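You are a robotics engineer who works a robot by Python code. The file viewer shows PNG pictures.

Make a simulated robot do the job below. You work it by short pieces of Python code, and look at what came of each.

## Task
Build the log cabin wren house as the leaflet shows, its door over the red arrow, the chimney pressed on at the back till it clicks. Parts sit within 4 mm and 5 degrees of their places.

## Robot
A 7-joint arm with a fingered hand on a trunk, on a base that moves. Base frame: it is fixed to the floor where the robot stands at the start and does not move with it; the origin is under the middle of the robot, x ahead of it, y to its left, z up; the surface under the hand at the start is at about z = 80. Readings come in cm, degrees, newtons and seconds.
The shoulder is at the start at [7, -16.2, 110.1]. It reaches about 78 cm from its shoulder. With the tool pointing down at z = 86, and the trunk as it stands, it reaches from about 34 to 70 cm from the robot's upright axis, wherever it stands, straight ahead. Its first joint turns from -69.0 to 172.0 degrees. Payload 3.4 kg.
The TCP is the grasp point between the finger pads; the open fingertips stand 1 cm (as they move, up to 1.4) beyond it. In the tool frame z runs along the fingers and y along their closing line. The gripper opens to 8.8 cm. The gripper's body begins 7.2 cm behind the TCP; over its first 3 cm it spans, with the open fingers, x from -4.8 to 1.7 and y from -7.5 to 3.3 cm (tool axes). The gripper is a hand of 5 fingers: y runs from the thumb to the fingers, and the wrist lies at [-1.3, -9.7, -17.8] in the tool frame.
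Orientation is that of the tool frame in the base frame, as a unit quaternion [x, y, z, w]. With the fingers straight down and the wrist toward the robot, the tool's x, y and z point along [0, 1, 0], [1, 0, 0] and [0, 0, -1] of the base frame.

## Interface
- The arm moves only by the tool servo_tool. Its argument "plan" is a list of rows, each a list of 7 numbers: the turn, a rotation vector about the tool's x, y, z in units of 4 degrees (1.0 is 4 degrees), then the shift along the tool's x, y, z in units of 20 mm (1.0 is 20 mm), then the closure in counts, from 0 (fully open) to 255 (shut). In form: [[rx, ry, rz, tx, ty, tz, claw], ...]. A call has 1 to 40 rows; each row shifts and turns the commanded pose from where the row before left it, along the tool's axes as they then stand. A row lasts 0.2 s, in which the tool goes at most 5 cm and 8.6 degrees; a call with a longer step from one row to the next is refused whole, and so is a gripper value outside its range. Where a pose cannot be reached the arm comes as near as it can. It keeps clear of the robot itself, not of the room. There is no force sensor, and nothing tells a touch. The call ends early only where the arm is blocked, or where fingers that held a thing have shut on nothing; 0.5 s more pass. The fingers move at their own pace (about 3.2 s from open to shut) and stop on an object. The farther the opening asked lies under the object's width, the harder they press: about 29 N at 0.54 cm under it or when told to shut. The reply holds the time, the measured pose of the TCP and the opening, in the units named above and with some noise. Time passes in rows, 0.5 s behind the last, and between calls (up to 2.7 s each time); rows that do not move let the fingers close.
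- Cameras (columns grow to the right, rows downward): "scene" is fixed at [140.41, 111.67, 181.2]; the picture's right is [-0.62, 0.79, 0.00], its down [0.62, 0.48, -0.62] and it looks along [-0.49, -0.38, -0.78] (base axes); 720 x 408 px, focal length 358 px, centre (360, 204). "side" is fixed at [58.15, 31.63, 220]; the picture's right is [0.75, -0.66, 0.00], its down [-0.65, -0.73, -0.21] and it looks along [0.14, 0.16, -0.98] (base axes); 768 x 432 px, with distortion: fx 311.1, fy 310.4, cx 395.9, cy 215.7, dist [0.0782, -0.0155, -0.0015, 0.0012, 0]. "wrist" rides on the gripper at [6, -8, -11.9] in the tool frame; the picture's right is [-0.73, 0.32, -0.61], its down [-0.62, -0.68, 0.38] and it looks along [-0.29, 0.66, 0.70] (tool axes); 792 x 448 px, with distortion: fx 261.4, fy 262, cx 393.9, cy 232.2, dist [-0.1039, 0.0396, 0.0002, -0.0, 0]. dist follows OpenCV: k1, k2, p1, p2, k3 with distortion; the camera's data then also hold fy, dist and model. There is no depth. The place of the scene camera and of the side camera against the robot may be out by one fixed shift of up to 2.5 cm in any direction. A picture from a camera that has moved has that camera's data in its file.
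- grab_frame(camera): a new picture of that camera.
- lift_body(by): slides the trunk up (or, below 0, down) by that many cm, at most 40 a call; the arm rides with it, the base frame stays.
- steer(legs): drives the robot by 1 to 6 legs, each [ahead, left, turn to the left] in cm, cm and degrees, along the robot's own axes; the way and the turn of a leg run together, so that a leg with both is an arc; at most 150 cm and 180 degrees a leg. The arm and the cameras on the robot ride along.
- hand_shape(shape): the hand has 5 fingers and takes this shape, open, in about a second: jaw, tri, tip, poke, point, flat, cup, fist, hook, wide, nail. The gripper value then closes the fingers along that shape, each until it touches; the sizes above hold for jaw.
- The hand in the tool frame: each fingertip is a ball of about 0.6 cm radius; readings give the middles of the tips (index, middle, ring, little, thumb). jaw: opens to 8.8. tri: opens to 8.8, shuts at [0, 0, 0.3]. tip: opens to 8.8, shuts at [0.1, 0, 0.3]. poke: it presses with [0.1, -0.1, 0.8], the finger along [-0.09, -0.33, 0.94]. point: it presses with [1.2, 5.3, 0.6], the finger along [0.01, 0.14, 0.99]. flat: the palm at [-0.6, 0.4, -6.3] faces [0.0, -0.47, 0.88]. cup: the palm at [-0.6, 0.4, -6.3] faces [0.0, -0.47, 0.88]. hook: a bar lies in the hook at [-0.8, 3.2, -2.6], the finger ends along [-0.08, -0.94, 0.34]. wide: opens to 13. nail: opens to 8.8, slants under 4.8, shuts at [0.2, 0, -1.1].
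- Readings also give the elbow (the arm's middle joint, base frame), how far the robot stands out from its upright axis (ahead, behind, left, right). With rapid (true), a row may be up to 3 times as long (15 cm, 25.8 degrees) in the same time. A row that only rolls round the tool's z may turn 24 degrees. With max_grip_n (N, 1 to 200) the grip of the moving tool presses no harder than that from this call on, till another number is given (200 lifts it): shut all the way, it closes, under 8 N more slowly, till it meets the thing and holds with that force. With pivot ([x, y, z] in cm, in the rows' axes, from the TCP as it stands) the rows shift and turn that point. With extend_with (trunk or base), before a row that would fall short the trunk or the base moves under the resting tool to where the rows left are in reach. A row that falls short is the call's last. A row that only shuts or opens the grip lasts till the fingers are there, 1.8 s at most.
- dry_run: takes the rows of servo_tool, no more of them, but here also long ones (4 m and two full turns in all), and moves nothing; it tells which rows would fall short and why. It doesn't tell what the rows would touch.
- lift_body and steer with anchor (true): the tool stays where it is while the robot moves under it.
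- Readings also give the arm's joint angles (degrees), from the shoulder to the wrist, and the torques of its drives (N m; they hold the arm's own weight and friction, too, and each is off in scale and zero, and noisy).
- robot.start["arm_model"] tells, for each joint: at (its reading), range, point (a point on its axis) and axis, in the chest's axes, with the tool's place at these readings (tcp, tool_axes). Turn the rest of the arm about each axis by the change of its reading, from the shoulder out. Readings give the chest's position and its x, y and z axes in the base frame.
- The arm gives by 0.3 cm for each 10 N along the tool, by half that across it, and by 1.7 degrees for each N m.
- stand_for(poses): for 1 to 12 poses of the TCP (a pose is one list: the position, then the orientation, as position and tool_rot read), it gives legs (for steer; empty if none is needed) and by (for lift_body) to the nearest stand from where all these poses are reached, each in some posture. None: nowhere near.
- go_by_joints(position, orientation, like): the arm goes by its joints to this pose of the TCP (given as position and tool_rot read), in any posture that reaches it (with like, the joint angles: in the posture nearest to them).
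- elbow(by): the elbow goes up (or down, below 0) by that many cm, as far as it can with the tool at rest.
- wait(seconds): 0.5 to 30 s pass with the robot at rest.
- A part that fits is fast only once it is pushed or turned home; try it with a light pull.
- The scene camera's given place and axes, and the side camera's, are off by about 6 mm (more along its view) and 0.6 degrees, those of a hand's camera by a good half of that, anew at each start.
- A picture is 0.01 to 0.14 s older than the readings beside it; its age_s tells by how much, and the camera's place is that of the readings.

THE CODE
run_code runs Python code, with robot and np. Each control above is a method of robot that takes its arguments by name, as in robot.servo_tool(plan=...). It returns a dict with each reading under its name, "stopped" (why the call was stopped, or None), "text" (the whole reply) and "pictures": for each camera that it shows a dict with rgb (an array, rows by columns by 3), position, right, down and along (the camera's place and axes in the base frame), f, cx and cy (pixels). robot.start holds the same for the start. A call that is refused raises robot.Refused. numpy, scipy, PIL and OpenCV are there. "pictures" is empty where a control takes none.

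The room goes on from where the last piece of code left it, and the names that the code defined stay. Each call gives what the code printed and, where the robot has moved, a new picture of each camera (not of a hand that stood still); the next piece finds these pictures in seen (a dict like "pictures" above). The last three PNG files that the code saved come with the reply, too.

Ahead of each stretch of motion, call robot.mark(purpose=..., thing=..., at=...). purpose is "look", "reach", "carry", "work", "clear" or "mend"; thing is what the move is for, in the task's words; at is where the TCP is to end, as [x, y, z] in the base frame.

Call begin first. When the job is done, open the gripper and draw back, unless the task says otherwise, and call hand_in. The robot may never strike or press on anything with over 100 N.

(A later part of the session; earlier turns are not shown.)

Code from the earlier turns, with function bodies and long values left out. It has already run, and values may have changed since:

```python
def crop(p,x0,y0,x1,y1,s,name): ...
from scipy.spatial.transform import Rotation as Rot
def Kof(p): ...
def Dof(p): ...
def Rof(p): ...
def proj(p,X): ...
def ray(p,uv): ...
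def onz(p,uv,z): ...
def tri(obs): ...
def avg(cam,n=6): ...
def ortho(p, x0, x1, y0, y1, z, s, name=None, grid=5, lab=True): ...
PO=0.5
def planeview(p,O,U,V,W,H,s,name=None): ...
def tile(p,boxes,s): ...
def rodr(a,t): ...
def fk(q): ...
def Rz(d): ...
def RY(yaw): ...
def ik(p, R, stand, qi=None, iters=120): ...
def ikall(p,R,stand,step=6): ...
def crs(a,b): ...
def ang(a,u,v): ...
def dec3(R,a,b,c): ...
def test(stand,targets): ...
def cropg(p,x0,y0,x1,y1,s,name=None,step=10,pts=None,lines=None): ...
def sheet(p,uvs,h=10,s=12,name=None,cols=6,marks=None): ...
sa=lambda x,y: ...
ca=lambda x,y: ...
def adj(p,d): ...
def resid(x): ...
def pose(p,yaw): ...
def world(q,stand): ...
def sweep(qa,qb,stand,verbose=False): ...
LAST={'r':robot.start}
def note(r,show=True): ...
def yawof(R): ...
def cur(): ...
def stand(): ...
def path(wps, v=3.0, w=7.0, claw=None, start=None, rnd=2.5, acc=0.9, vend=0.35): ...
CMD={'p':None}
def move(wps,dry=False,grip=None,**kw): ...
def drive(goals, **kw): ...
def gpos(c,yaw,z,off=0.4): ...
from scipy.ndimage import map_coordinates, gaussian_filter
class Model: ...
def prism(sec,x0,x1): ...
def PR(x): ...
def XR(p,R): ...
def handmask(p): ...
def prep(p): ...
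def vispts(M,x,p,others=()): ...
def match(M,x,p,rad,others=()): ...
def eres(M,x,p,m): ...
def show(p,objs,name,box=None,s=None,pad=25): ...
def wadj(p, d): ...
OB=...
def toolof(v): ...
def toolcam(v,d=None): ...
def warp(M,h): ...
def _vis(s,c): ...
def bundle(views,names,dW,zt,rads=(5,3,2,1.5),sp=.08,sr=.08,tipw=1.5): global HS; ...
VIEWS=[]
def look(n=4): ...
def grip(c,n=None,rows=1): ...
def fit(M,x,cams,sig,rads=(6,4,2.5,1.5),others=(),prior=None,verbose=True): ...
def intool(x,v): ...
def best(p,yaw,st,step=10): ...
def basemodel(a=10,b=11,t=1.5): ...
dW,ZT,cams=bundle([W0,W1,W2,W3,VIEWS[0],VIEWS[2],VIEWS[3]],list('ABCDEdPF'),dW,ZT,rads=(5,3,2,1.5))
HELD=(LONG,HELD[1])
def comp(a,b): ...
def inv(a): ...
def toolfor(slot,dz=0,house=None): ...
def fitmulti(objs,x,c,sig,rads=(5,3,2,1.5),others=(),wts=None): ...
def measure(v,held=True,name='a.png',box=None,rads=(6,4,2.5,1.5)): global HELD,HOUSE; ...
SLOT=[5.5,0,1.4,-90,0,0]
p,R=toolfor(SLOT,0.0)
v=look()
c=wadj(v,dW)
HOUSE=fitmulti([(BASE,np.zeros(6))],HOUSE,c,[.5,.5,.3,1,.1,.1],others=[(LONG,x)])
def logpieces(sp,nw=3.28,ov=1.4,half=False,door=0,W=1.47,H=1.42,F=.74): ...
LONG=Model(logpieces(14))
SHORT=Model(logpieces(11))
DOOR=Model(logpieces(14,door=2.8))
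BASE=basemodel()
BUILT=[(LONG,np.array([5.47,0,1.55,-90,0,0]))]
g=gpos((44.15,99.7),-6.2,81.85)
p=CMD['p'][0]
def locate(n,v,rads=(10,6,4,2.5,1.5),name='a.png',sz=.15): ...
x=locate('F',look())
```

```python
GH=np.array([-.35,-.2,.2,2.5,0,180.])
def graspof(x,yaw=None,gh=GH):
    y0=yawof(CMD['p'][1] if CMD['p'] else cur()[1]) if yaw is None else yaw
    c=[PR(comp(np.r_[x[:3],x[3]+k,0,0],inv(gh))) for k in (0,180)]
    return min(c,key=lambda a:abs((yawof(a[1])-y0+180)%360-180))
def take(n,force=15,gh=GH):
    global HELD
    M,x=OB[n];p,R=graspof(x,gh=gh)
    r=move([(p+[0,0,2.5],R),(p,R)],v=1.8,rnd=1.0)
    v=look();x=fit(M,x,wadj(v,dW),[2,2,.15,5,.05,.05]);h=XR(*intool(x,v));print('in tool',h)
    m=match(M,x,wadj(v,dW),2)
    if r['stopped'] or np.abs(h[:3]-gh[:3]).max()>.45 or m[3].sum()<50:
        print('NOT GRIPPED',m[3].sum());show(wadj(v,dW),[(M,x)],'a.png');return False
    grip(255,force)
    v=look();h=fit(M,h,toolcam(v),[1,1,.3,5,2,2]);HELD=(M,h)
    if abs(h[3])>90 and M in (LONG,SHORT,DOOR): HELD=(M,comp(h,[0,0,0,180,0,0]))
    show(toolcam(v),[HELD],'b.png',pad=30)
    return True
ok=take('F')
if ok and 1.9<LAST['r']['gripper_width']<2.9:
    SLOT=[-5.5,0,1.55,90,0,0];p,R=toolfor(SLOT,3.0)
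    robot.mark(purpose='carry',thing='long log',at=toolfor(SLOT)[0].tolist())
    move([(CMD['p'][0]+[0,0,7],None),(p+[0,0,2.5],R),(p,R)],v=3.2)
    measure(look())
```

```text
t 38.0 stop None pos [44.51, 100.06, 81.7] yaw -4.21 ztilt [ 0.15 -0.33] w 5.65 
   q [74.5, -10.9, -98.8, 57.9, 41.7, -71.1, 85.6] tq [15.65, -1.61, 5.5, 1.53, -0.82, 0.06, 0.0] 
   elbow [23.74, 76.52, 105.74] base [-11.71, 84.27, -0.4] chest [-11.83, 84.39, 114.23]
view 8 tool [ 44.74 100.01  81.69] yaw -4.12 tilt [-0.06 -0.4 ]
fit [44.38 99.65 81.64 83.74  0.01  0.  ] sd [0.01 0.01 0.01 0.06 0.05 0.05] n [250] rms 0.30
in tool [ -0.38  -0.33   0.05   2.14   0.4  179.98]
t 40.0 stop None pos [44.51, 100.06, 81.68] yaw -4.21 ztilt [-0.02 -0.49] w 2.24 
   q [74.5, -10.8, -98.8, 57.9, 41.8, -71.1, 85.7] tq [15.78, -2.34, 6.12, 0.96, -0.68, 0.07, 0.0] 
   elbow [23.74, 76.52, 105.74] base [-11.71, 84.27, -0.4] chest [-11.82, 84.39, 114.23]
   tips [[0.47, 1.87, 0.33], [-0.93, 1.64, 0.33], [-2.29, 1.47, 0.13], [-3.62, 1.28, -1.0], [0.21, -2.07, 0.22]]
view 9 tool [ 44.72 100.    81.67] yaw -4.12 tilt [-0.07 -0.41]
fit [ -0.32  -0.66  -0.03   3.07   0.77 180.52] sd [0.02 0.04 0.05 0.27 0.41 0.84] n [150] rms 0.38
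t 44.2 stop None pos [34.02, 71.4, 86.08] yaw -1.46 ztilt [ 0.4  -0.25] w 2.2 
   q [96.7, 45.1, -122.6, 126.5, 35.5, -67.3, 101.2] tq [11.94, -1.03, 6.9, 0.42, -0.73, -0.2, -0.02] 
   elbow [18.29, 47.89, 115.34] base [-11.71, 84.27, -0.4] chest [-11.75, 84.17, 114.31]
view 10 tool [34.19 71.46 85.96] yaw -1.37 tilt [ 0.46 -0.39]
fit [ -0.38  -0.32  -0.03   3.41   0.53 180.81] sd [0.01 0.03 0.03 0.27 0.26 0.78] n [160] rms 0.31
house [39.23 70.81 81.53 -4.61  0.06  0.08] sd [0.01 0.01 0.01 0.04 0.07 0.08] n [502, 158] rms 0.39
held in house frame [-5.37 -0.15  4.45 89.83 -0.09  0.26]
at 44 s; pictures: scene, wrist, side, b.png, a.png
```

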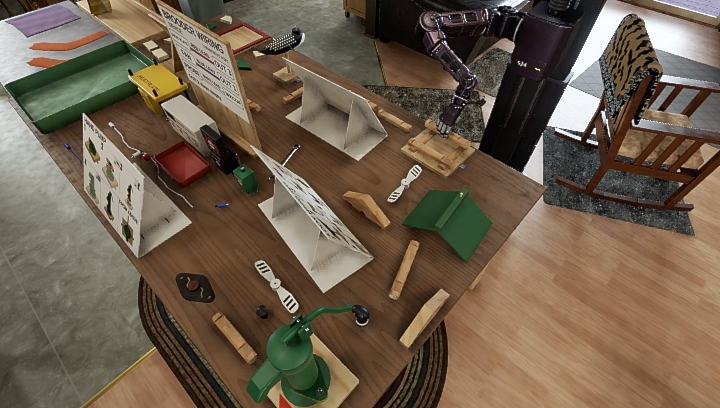

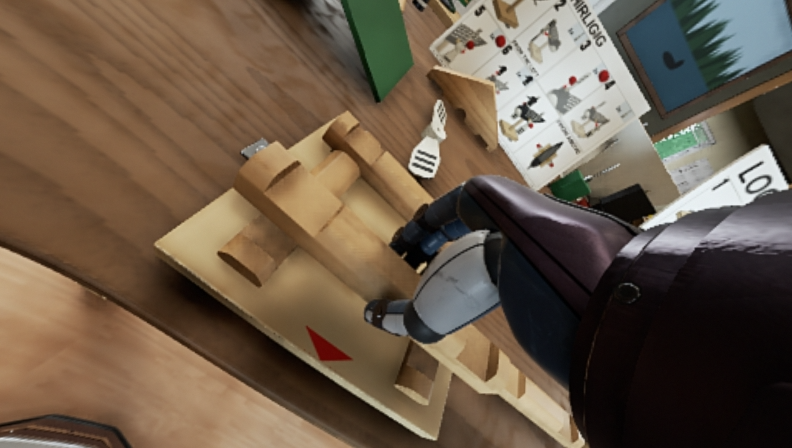

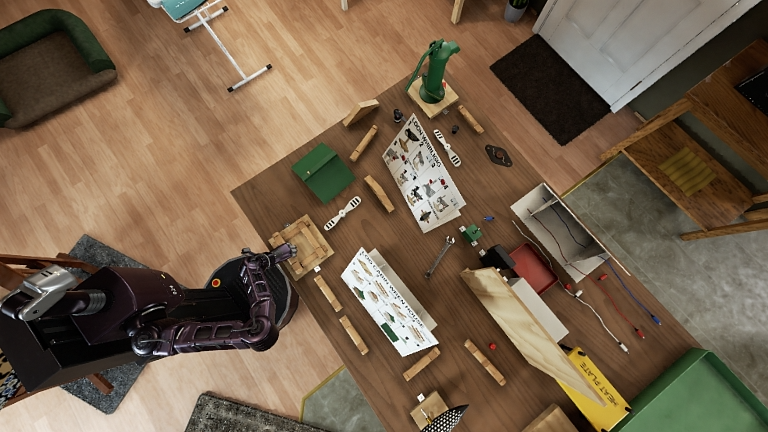

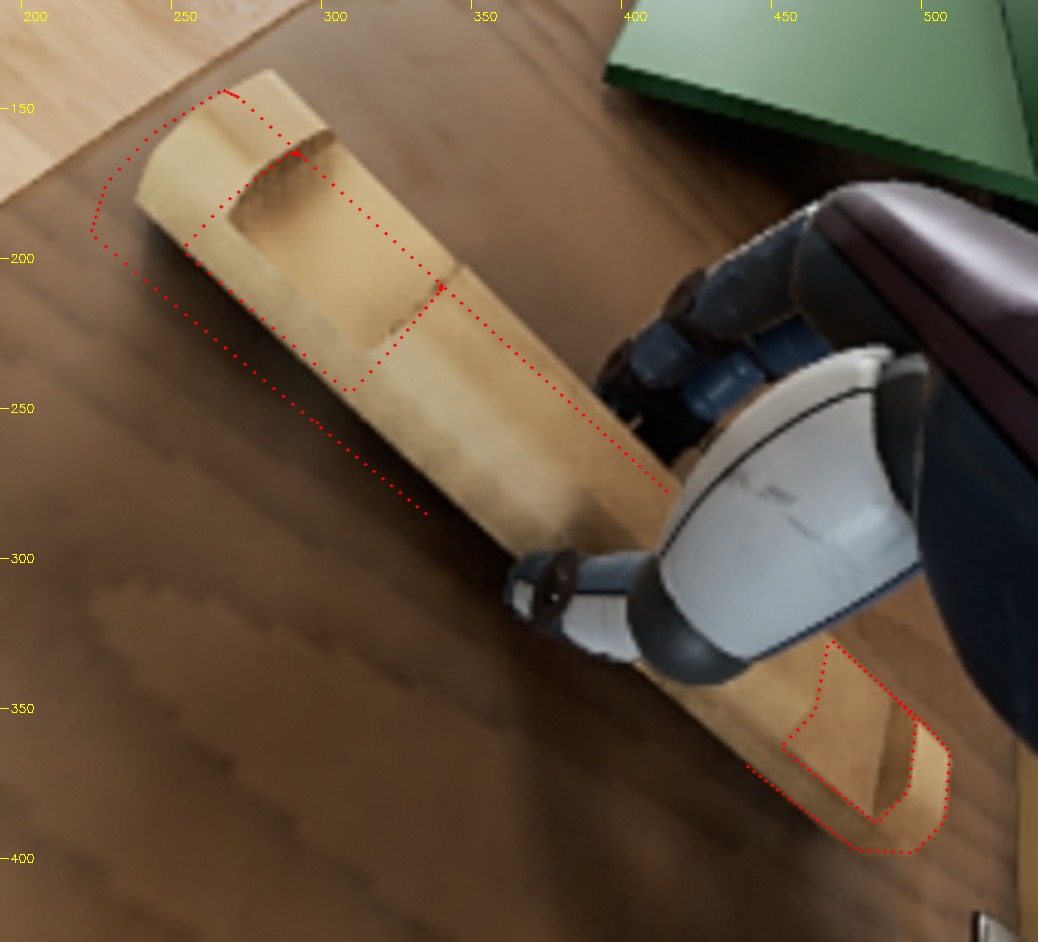

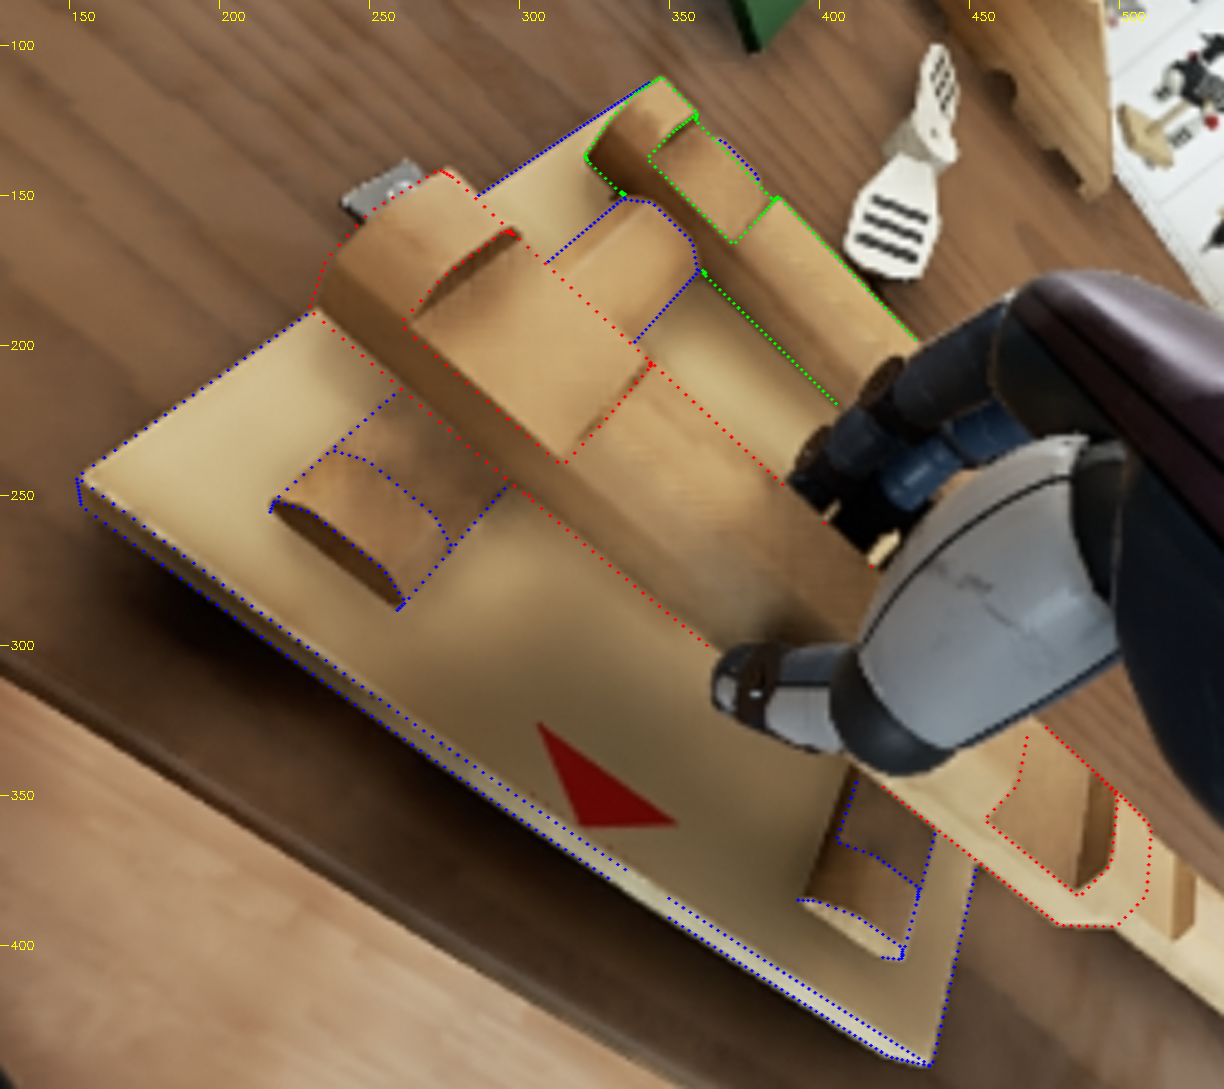

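```python
def match(M,x,p,rad,others=()):
    k,uv=vispts(M,x,p,others);t,R=PR(x)
    if len(k)==0: return k,uv,uv,np.zeros(0)
    tg=proj(p,(M.P[k]+.05*M.T[k])@R.T+t)-uv;ln=np.linalg.norm(tg,axis=1);tg/=ln[:,None]+1e-9;n=np.c_[-tg[:,1],tg[:,0]]
    ds=np.arange(-rad-.5,rad+.51,.25);pr=0
    for o in (-2,-1,0,1,2):
        Q=uv[:,None]+ds[None,:,None]*n[:,None]+o*tg[:,None]-PO
        pr=pr+np.stack([map_coordinates(p['g'][...,c],[Q[...,1],Q[...,0]],order=1,mode='nearest') for c in range(3)],-1)/5
    pr=np.exp(pr*1.3);G=np.linalg.norm(pr[:,4:]-pr[:,:-4],axis=2)/pr.mean((1,2))[:,None]/1.7;d=ds[2:-2]
    pk=np.zeros_like(G);pk[:,1:-1]=np.where((G[:,1:-1]>=G[:,2:])&(G[:,1:-1]>=G[:,:-2]),G[:,1:-1],0)
    j=(pk*np.exp(-.5*(d/(.7*rad))**2)).argmax(1);g=pk[np.arange(len(k)),j]
    w=np.sqrt(np.clip((g-.015)/.1,0,1)*np.clip(ln*4/3,0.05,1));ok=w>0
    return k[ok],(uv+d[j,None]*n)[ok],n[ok],w[ok]
def score(M,x,c,others=()):
    m=match(M,x,c,2,others)
    return float((m[3]*np.exp(-.5*(eres(M,x,c,m)/m[3]/.8)**2)).sum()) if len(m[0]) else 0
def fitheld(v,h=None,M=None):
    M=M or HELD[0];h=HELD[1] if h is None else h;c=toolcam(v);out=[]
    for d in ([0,0,0],[3,0,0],[-3,0,0],[6,0,0],[-6,0,0],[0,4,0],[0,-4,0]):
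        x=fit(M,np.add(h,[0,0,0]+d),c,[.5,.5,.3,5,4,1.5],rads=(6,4,2.5,1.5,1.5),prior=h,verbose=False);out.append((score(M,x,c),x))
    out.sort(key=lambda a:-a[0])
    for a in out[:3]: print('  held %.0f'%a[0],a[1])
    return out[0][1]
def measure(v,held=True,name='a.png',box=None,rads=(6,4,2.5,1.5)):
    global HELD,HOUSE
    c=wadj(v,dW);oth=[]
    if held:
        HELD=(HELD[0],fitheld(v))
        oth=[(HELD[0],comp(XR(*toolof(v)),HELD[1]))]
    HOUSE=fitmulti([(BASE,np.zeros(6))]+BUILT,np.r_[HOUSE[:4],0,0],c,[.5,.5,.3,1,.1,.1],others=oth,rads=rads)
    if held: print('held in house frame',comp(inv(HOUSE),oth[0][1]))
    show(c,oth+[(M,comp(HOUSE,o)) for M,o in [(BASE,np.zeros(6))]+BUILT],name,box=box)
measure(VIEWS[10])
fitheld(VIEWS[9]);
```

```text
held 183 [ -0.39  -0.27  -0.02   3.63   0.66 181.  ]
  held 183 [ -0.39  -0.27  -0.02   3.64   0.65 180.99]
  held 182 [ -0.4   -0.27  -0.02   3.65   0.65 180.95]
house [39.24 70.81 81.51 -4.62  0.05  0.08] sd [0.01 0.01 0.01 0.04 0.07 0.07] n [523, 160] rms 0.40
held in house frame [-5.33 -0.16  4.47 89.62 -0.24  0.46]
  held 187 [ -0.35  -0.21   0.     6.36   0.53 180.6 ]
  held 187 [ -0.35  -0.21   0.     6.35   0.53 180.6 ]
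  held 187 [ -0.35  -0.21   0.     6.35   0.53 180.58]
at 44 s; pictures: a.png
```

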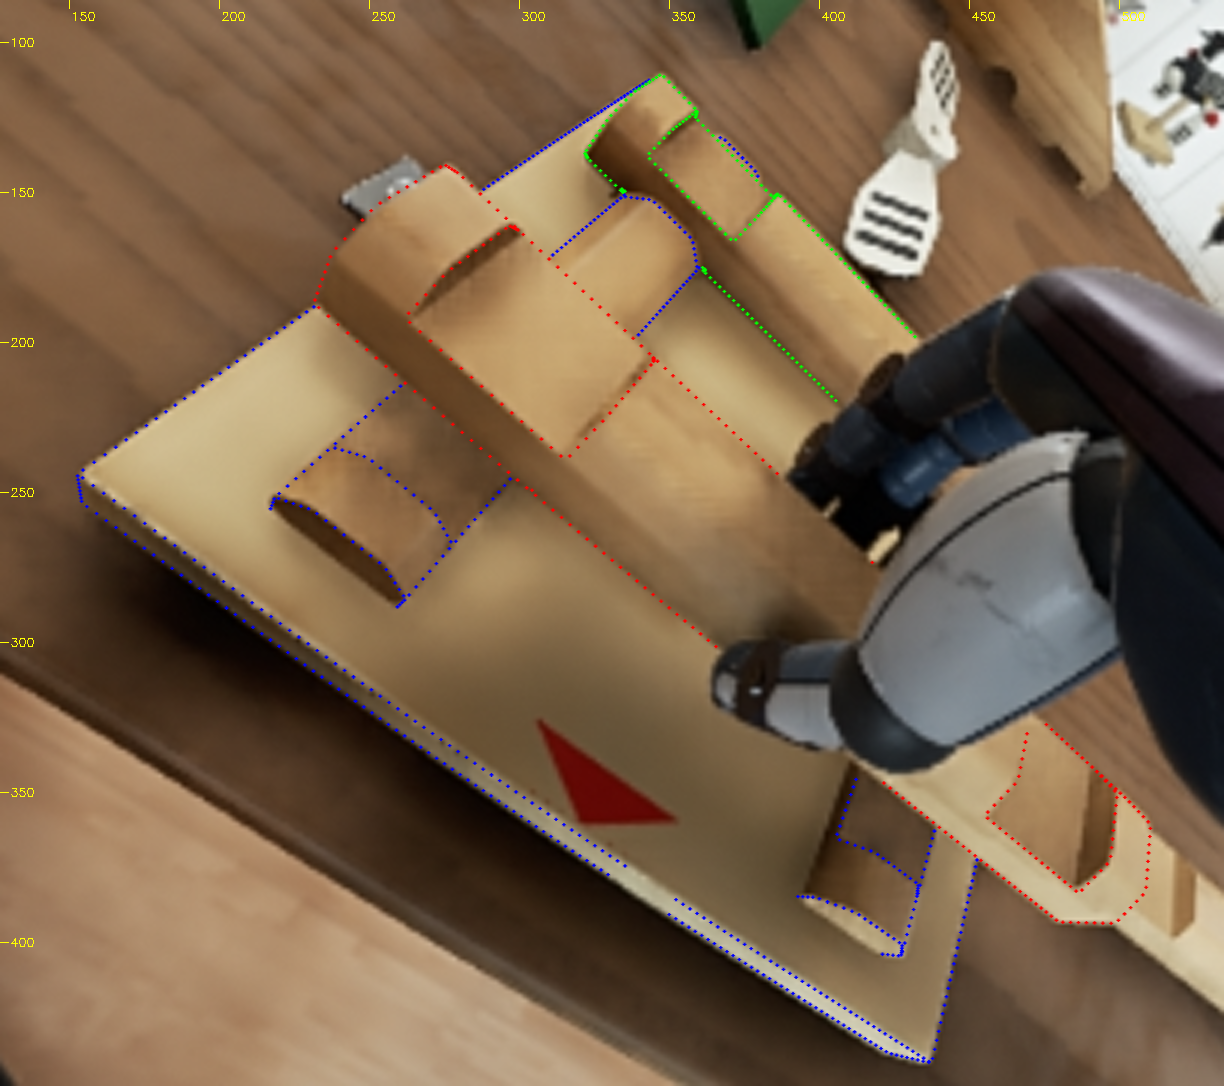

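```python
def setdown(thing,tol=(.25,.25,.25),open_to=95):
    p,R=toolfor(SLOT,0.0)
    r=move([(p+[0,0,1.7],R),(p,R)],v=1.0,rnd=.6)
    v=look();measure(v);x=comp(inv(HOUSE),comp(XR(*toolof(v)),HELD[1]));e=x-np.array(SLOT);e[3]=(e[3]+180)%360-180
    if r['stopped'] or (np.abs(e[:3])>tol).any() or np.abs(e[3:5]).max()>1.8:
        print('NOT RELEASED',e);return False
    robot.mark(purpose='clear',thing=thing,at=(p+[0,0,7]).tolist())
    grip(open_to);check(x);return True
def check(x):
    global HOUSE
    v=look();c=wadj(v,dW);W=[(M,comp(HOUSE,o)) for M,o in [(BASE,np.zeros(6))]+BUILT]
    xw=fit(HELD[0],comp(HOUSE,x),c,[.5,.5,.5,2,2,2],others=W,rads=(6,4,2.5,1.5))
    HOUSE=fitmulti([(BASE,np.zeros(6))]+BUILT,np.r_[HOUSE[:4],0,0],c,[.5,.5,.3,1,.1,.1],others=[(HELD[0],xw)])
    x=comp(inv(HOUSE),xw);print('placed at',x);BUILT.append((HELD[0],np.r_[x[:4],0,0]))
    show(c,[(M,comp(HOUSE,o)) for M,o in BUILT[::-1]+[(BASE,np.zeros(6))]],'a.png')
ok=setdown('long log')
```

```text
t 45.5 stop None pos [34.06, 71.53, 83.53] yaw -0.80 ztilt [ 1.21 -0.9 ] w 2.08 
   q [92.1, 44.1, -122.9, 124.3, 30.2, -66.9, 102.6] tq [8.12, 0.54, 2.58, 0.62, 0.22, -0.16, -0.08] 
   elbow [18.93, 48.34, 113.85] base [-11.71, 84.27, -0.4] chest [-12.08, 84.18, 114.25]
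view 11 tool [34.13 71.5  83.43] yaw -0.83 tilt [ 1.09 -0.82]
  held 172 [ -0.4   -0.38  -0.15   3.79   0.64 174.74]
  held 150 [ -0.4   -0.37  -0.16   3.85   0.66 178.24]
  held 124 [ -0.39  -0.46  -0.14   3.15   0.51 180.42]
house [39.15 70.66 81.44 -4.64  0.11 -0.01] sd [0.01 0.01 0.01 0.04 0.06 0.07] n [460, 167] rms 0.39
held in house frame [-5.44  0.02  2.14 90.02  0.07 -6.52]
NOT RELEASED [ 0.06  0.02  0.59  0.02  0.07 -6.52]
at 45 s; pictures: scene, wrist, side, a.png
```

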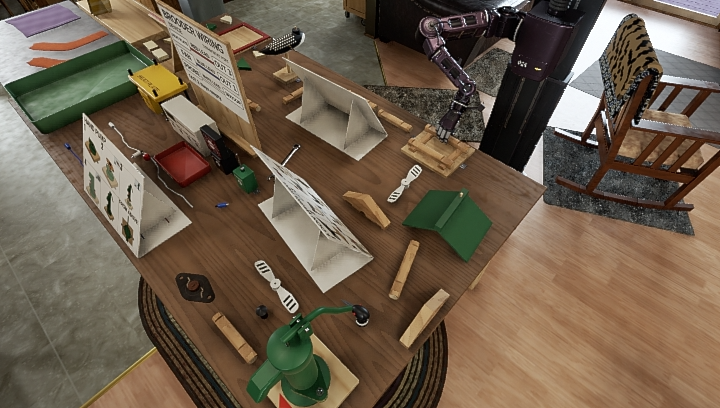

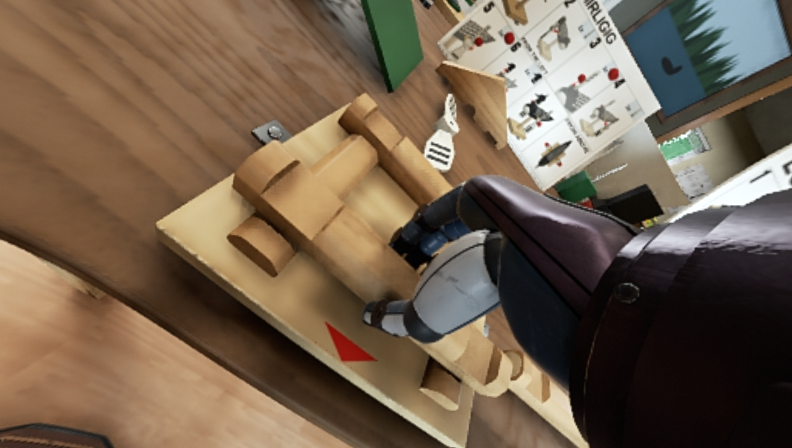

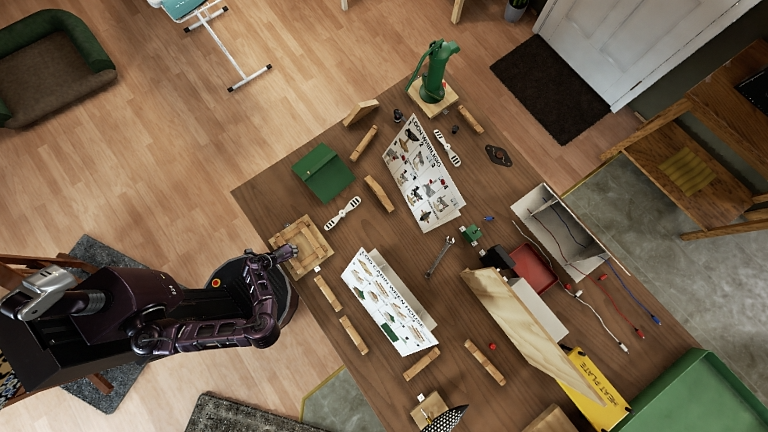

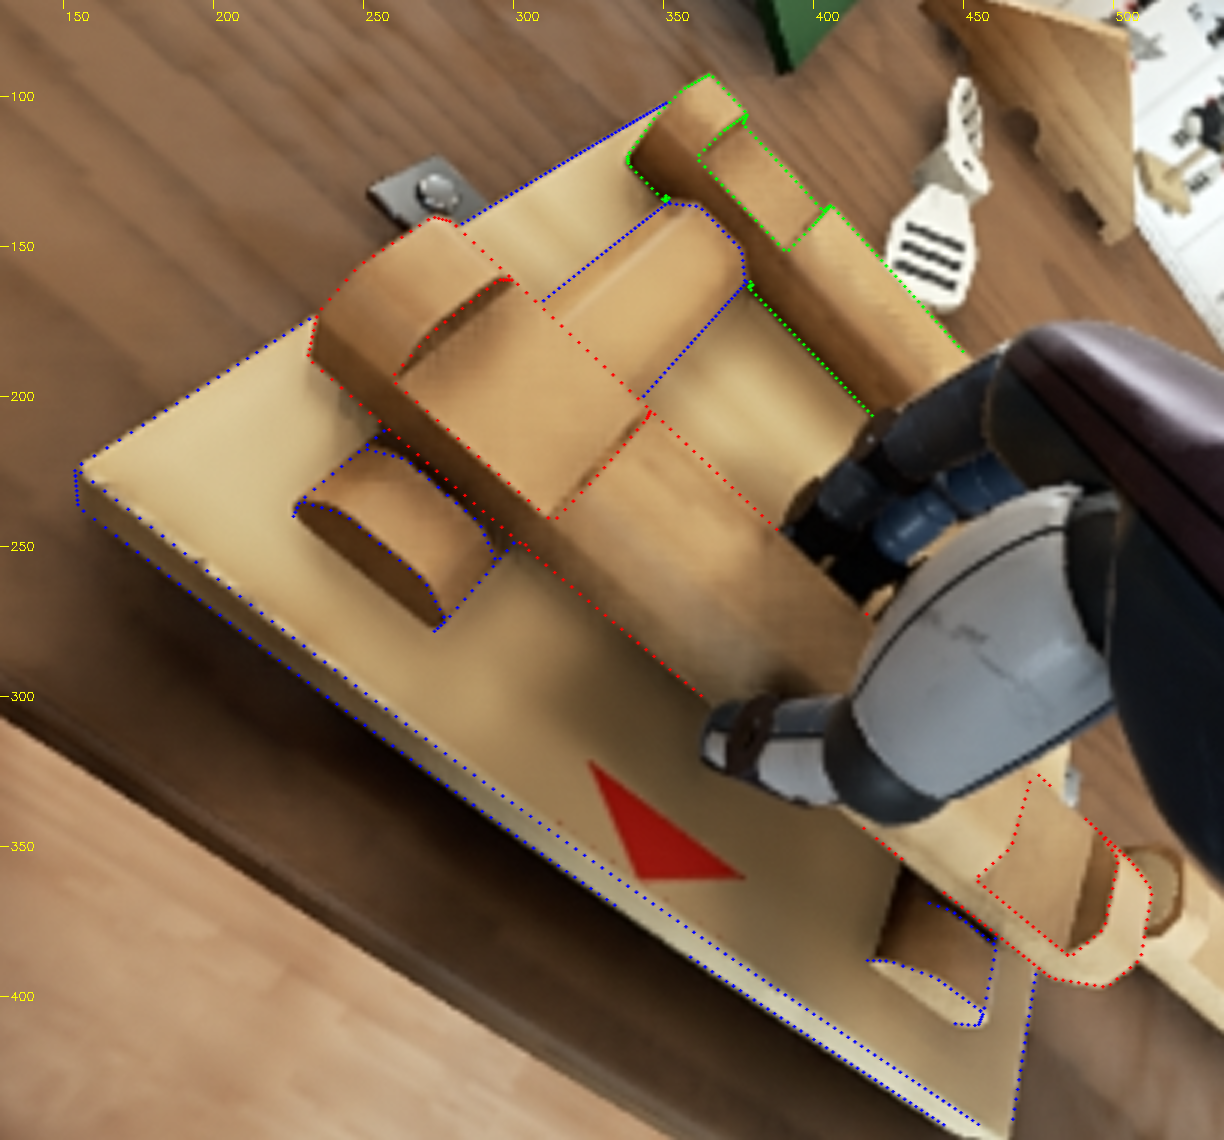

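```python
def nudge(ds,**kw):
    p,R=CMD['p'];Rh=Rz(HOUSE[3]);return move([(p+Rh@np.array(d,float),R) for d in ds],v=.3,acc=.3,vend=.2,rnd=.05,**kw)
robot.mark(purpose='carry',thing='long log',at=[33.8,71.5,83.1])
nudge([(-.1,0,.3),(-.22,0,.3),(-.22,0,.02)])
measure(look())
```

```text
t 46.4 stop None pos [33.89, 71.63, 83.34] yaw -0.97 ztilt [ 0.72 -0.74] w 2.03 
   q [91.7, 43.9, -122.9, 124.4, 30.2, -67.2, 102.8] tq [12.18, 0.1, 6.04, 1.28, -0.46, 0.04, -0.06] 
   elbow [18.78, 48.18, 113.56] base [-11.71, 84.27, -0.4] chest [-11.87, 84.08, 114.33]
view 12 tool [34.03 71.49 83.17] yaw -0.88 tilt [ 0.64 -0.88]
  held 168 [ -0.42  -0.3   -0.09   3.46   0.68 176.47]
  held 166 [ -0.42  -0.3   -0.09   3.48   0.69 176.41]
  held 148 [ -0.41  -0.29  -0.09   3.88   0.68 174.57]
house [39.27 70.61 81.52 -4.57  0.09 -0.04] sd [0.01 0.01 0.01 0.04 0.06 0.07] n [466, 170] rms 0.39
held in house frame [-5.57  0.02  1.74 90.23  0.11 -4.32]
at 46 s; pictures: scene, wrist, side, a.png
```

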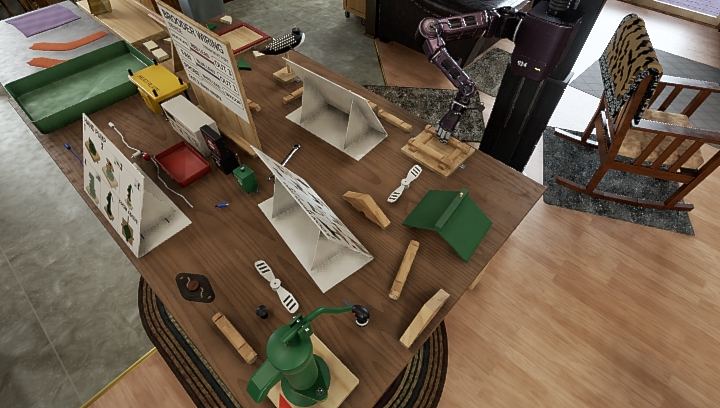

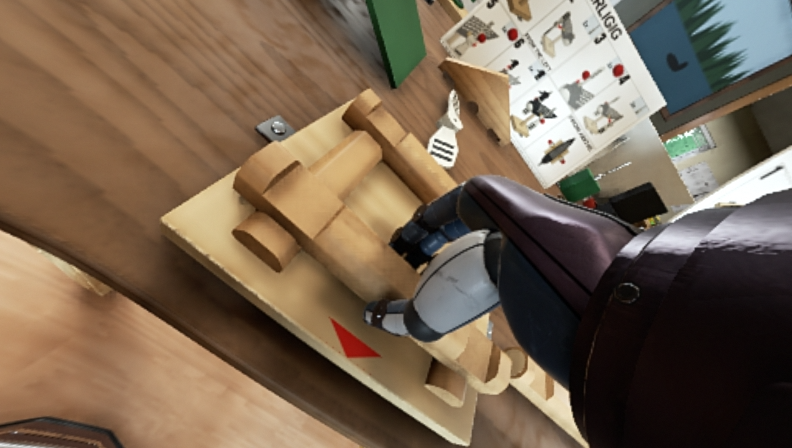

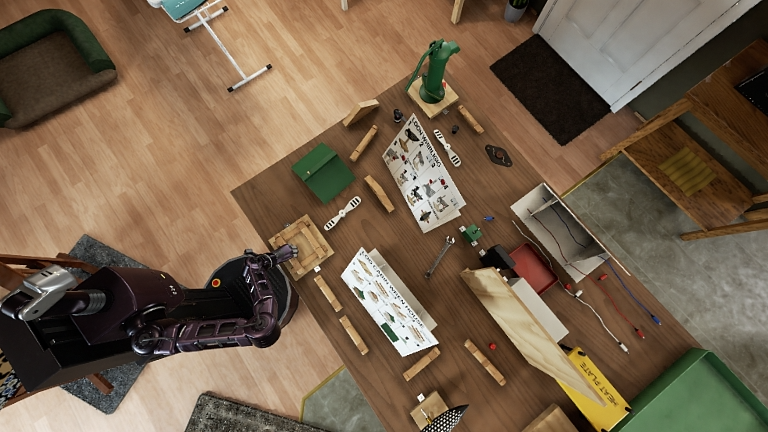

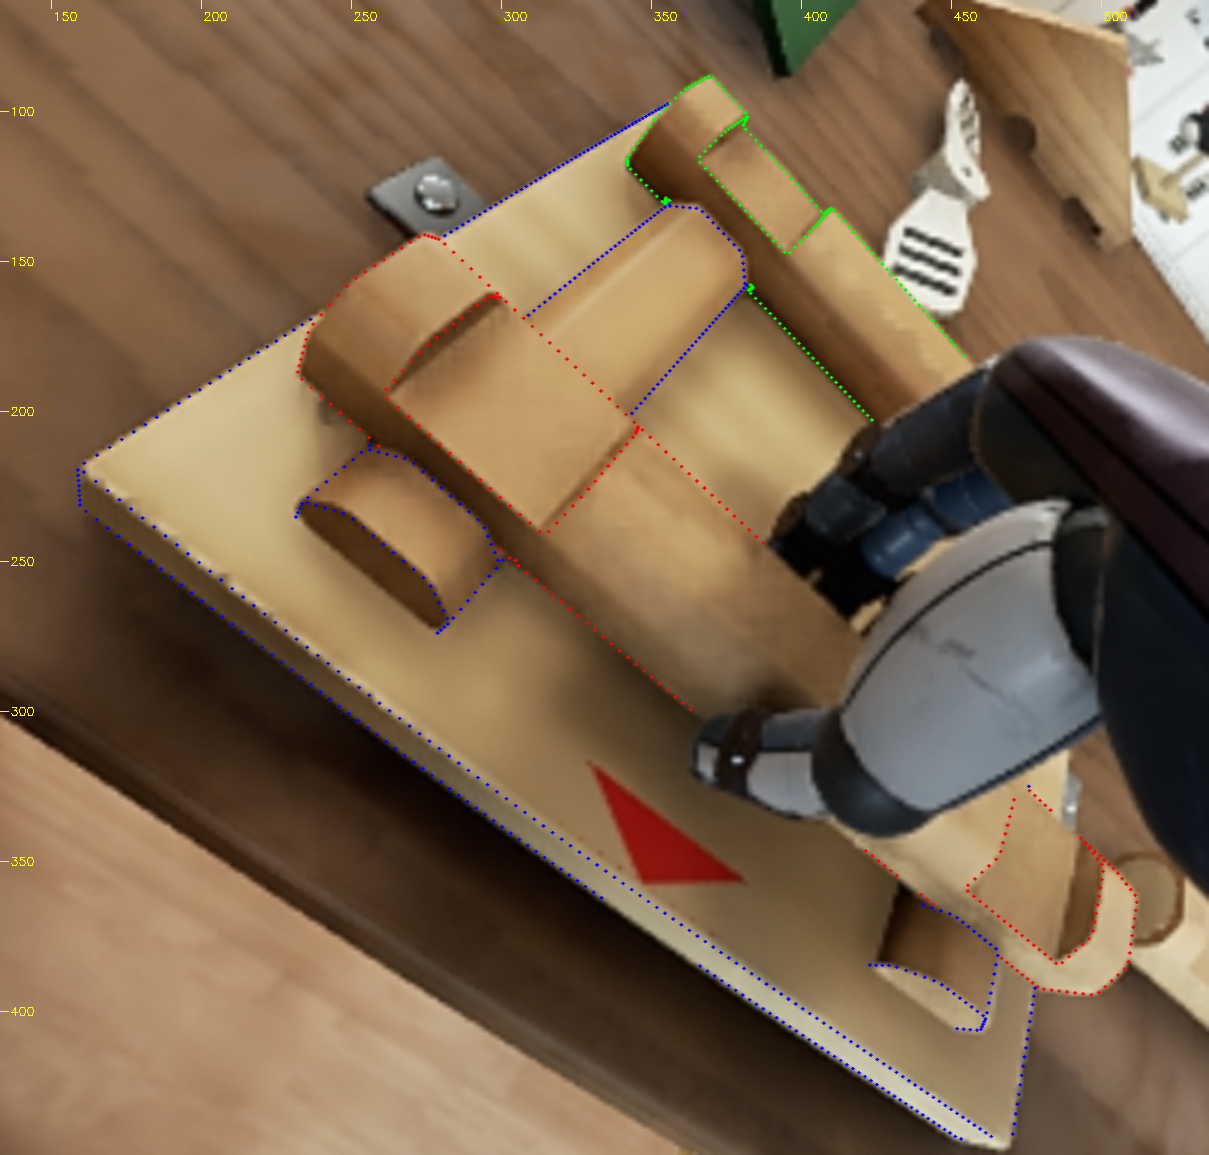

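```python
robot.mark(purpose='clear',thing='long log',at=[33.9,71.5,90])
grip(95);check(np.array([-5.57,0,1.6,90.2,0,0]))
print([(Rot.from_matrix(toolof(v)[1]).as_matrix().T@(toolof(v)[0]-v['r']['position'])).round(2).tolist() for v in VIEWS])
```

```text
t 47.5 stop None pos [33.97, 71.62, 83.19] yaw -0.89 ztilt [ 0.64 -0.81] w 5.55 
   q [91.6, 43.9, -122.9, 124.3, 30.1, -67.1, 102.8] tq [12.5, 0.15, 6.43, 1.04, -0.66, -0.13, -0.05] 
   elbow [18.78, 48.18, 113.56] base [-11.71, 84.27, -0.4] chest [-11.85, 84.09, 114.33]
   tips [[0.43, 3.34, 0.29], [-0.94, 3.38, 0.34], [-2.23, 3.43, -0.01], [-3.6, 3.32, -1.02], [-0.03, -3.48, 0.3]]
view 13 tool [33.89 71.61 83.16] yaw -0.83 tilt [ 0.71 -0.77]
fit [33.62 71.2  83.22 85.41  0.08  0.37] sd [0.01 0.01 0.02 0.11 0.14 0.45] n [246] rms 0.35
house [39.13 70.75 81.59 -4.54  0.03  0.04] sd [0.01 0.01 0.01 0.04 0.06 0.07] n [462, 166] rms 0.37
placed at [-5.53  0.01  1.62 89.95  0.12  0.34]
[[-0.18, 0.07, -0.01], [-0.19, 0.07, -0.0], [0.07, 0.12, 0.2], [0.03, -0.04, 0.16], [-0.06, 0.17, -0.01], [-0.14, -0.06, 0.15], [0.08, 0.03, 0.01], [0.1, 0.05, 0.06], [-0.04, 0.23, 0.01], [-0.04, 0.22, 0.01], [0.06, 0.17, 0.12], [-0.02, 0.06, 0.1], [-0.14, 0.14, 0.17], [-0.01, -0.08, 0.03]]
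at 48 s; pictures: scene, wrist, side, a.png
```

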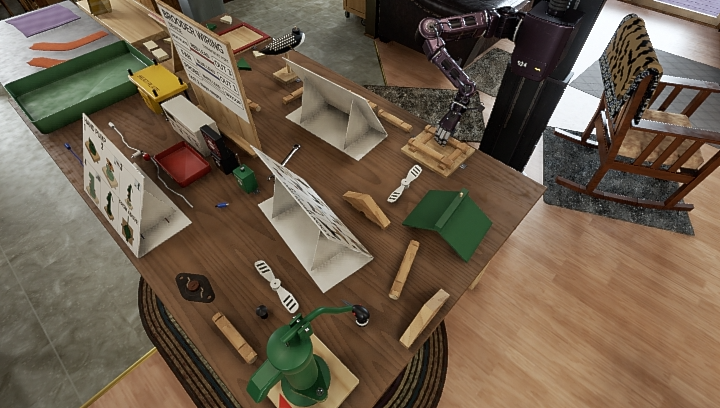

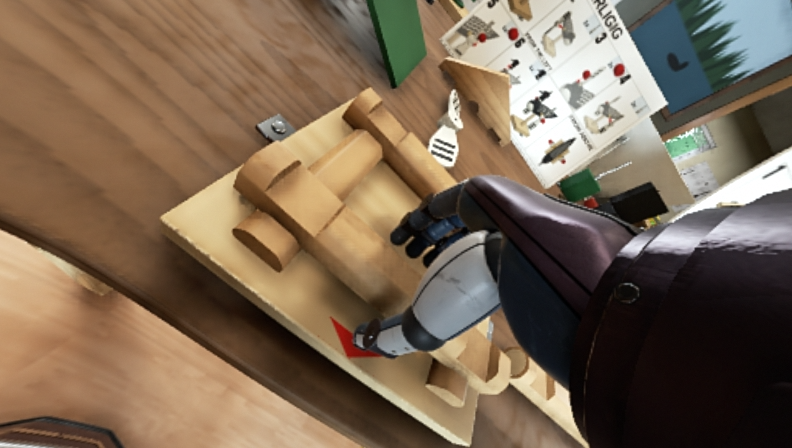

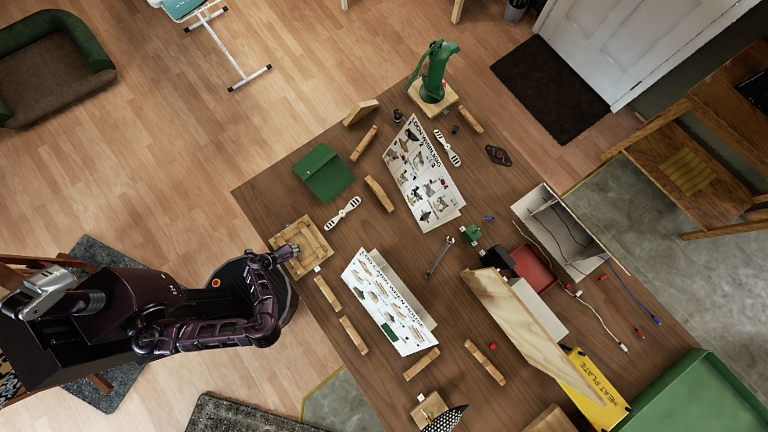

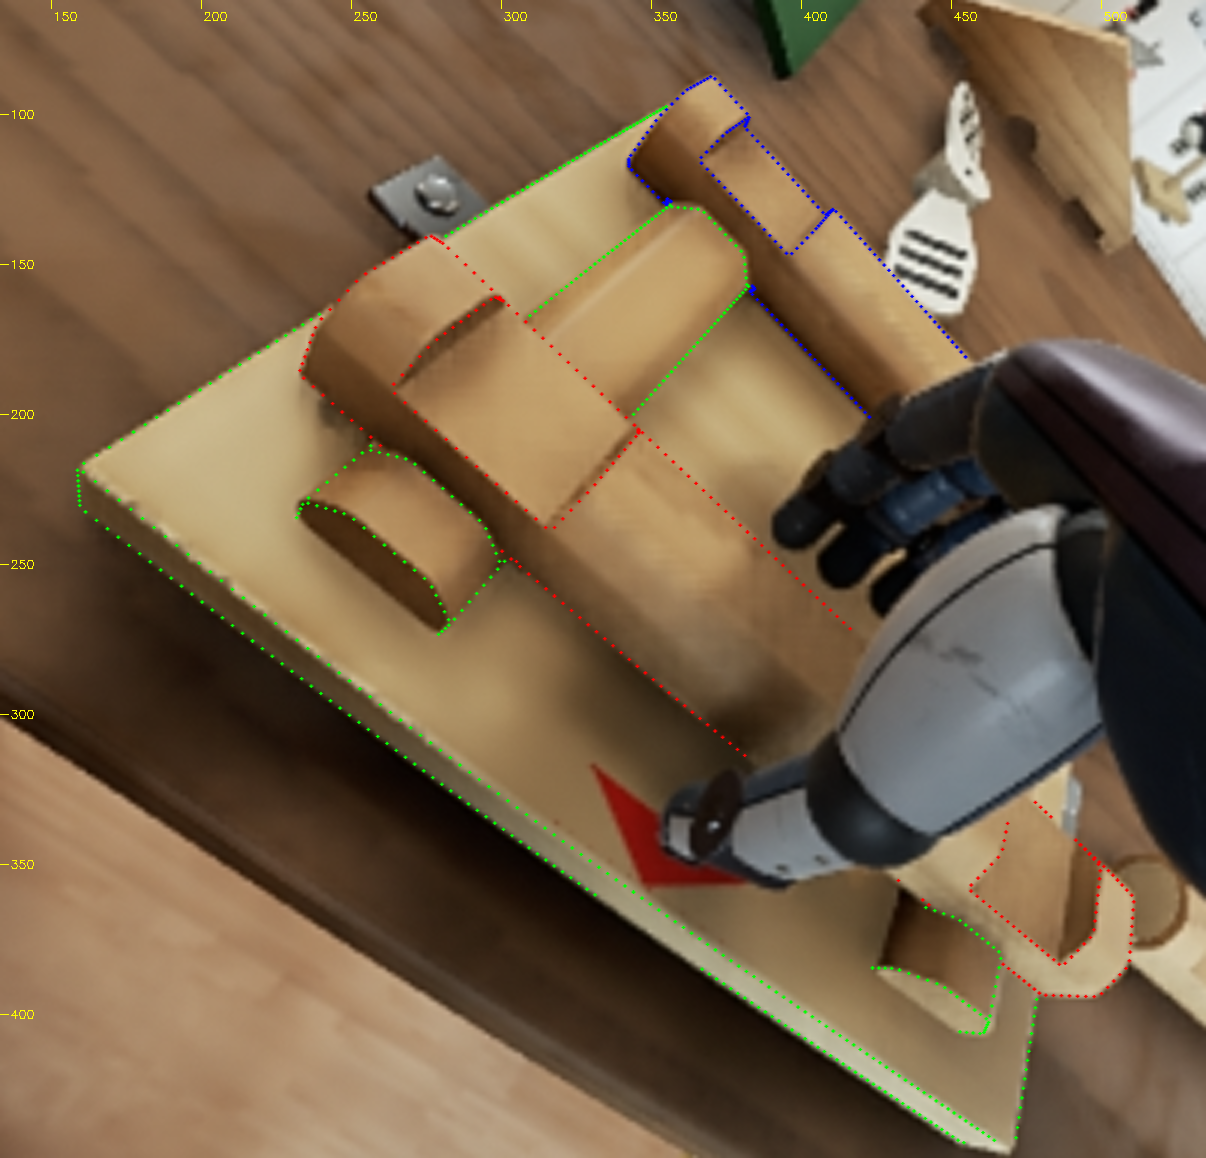

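```python
BUILT=[(LONG,np.array([5.48,0,1.6,-90,0,0])),(LONG,np.array([-5.5,0,1.6,90,0,0]))]
p,R=graspof(OB['A'][1])
robot.mark(purpose='reach',thing='short log',at=p.tolist())
move([(CMD['p'][0]+[0,0,6],None),(p+[0,3,7.5],R),(p+[0,0,4.5],R)],v=3.2,rnd=2)
x=locate('A',look())
```

```text
t 50.5 stop None pos [35.6, 47.27, 86.2] yaw -1.30 ztilt [ 0.32 -0.  ] w 5.56 
   q [99.1, 79.5, -121.5, 106.4, 56.5, -37.7, 46.4] tq [8.11, -1.79, 7.52, 0.14, -0.38, 0.4, -0.08] 
   elbow [3.22, 38.32, 114.1] base [-11.71, 84.27, -0.4] chest [-11.86, 84.18, 114.19]
view 14 tool [35.69 47.42 86.08] yaw -1.22 tilt [ 0.16 -0.1 ]
fit [35.56 47.23 81.44 86.14  0.01  0.  ] sd [0.01 0.01 0.02 0.09 0.05 0.05] n [233] rms 0.27
in tool [  -0.19   -0.14    4.64    2.64    0.08 -179.83]
at 50 s; pictures: scene, wrist, side, a.png
```

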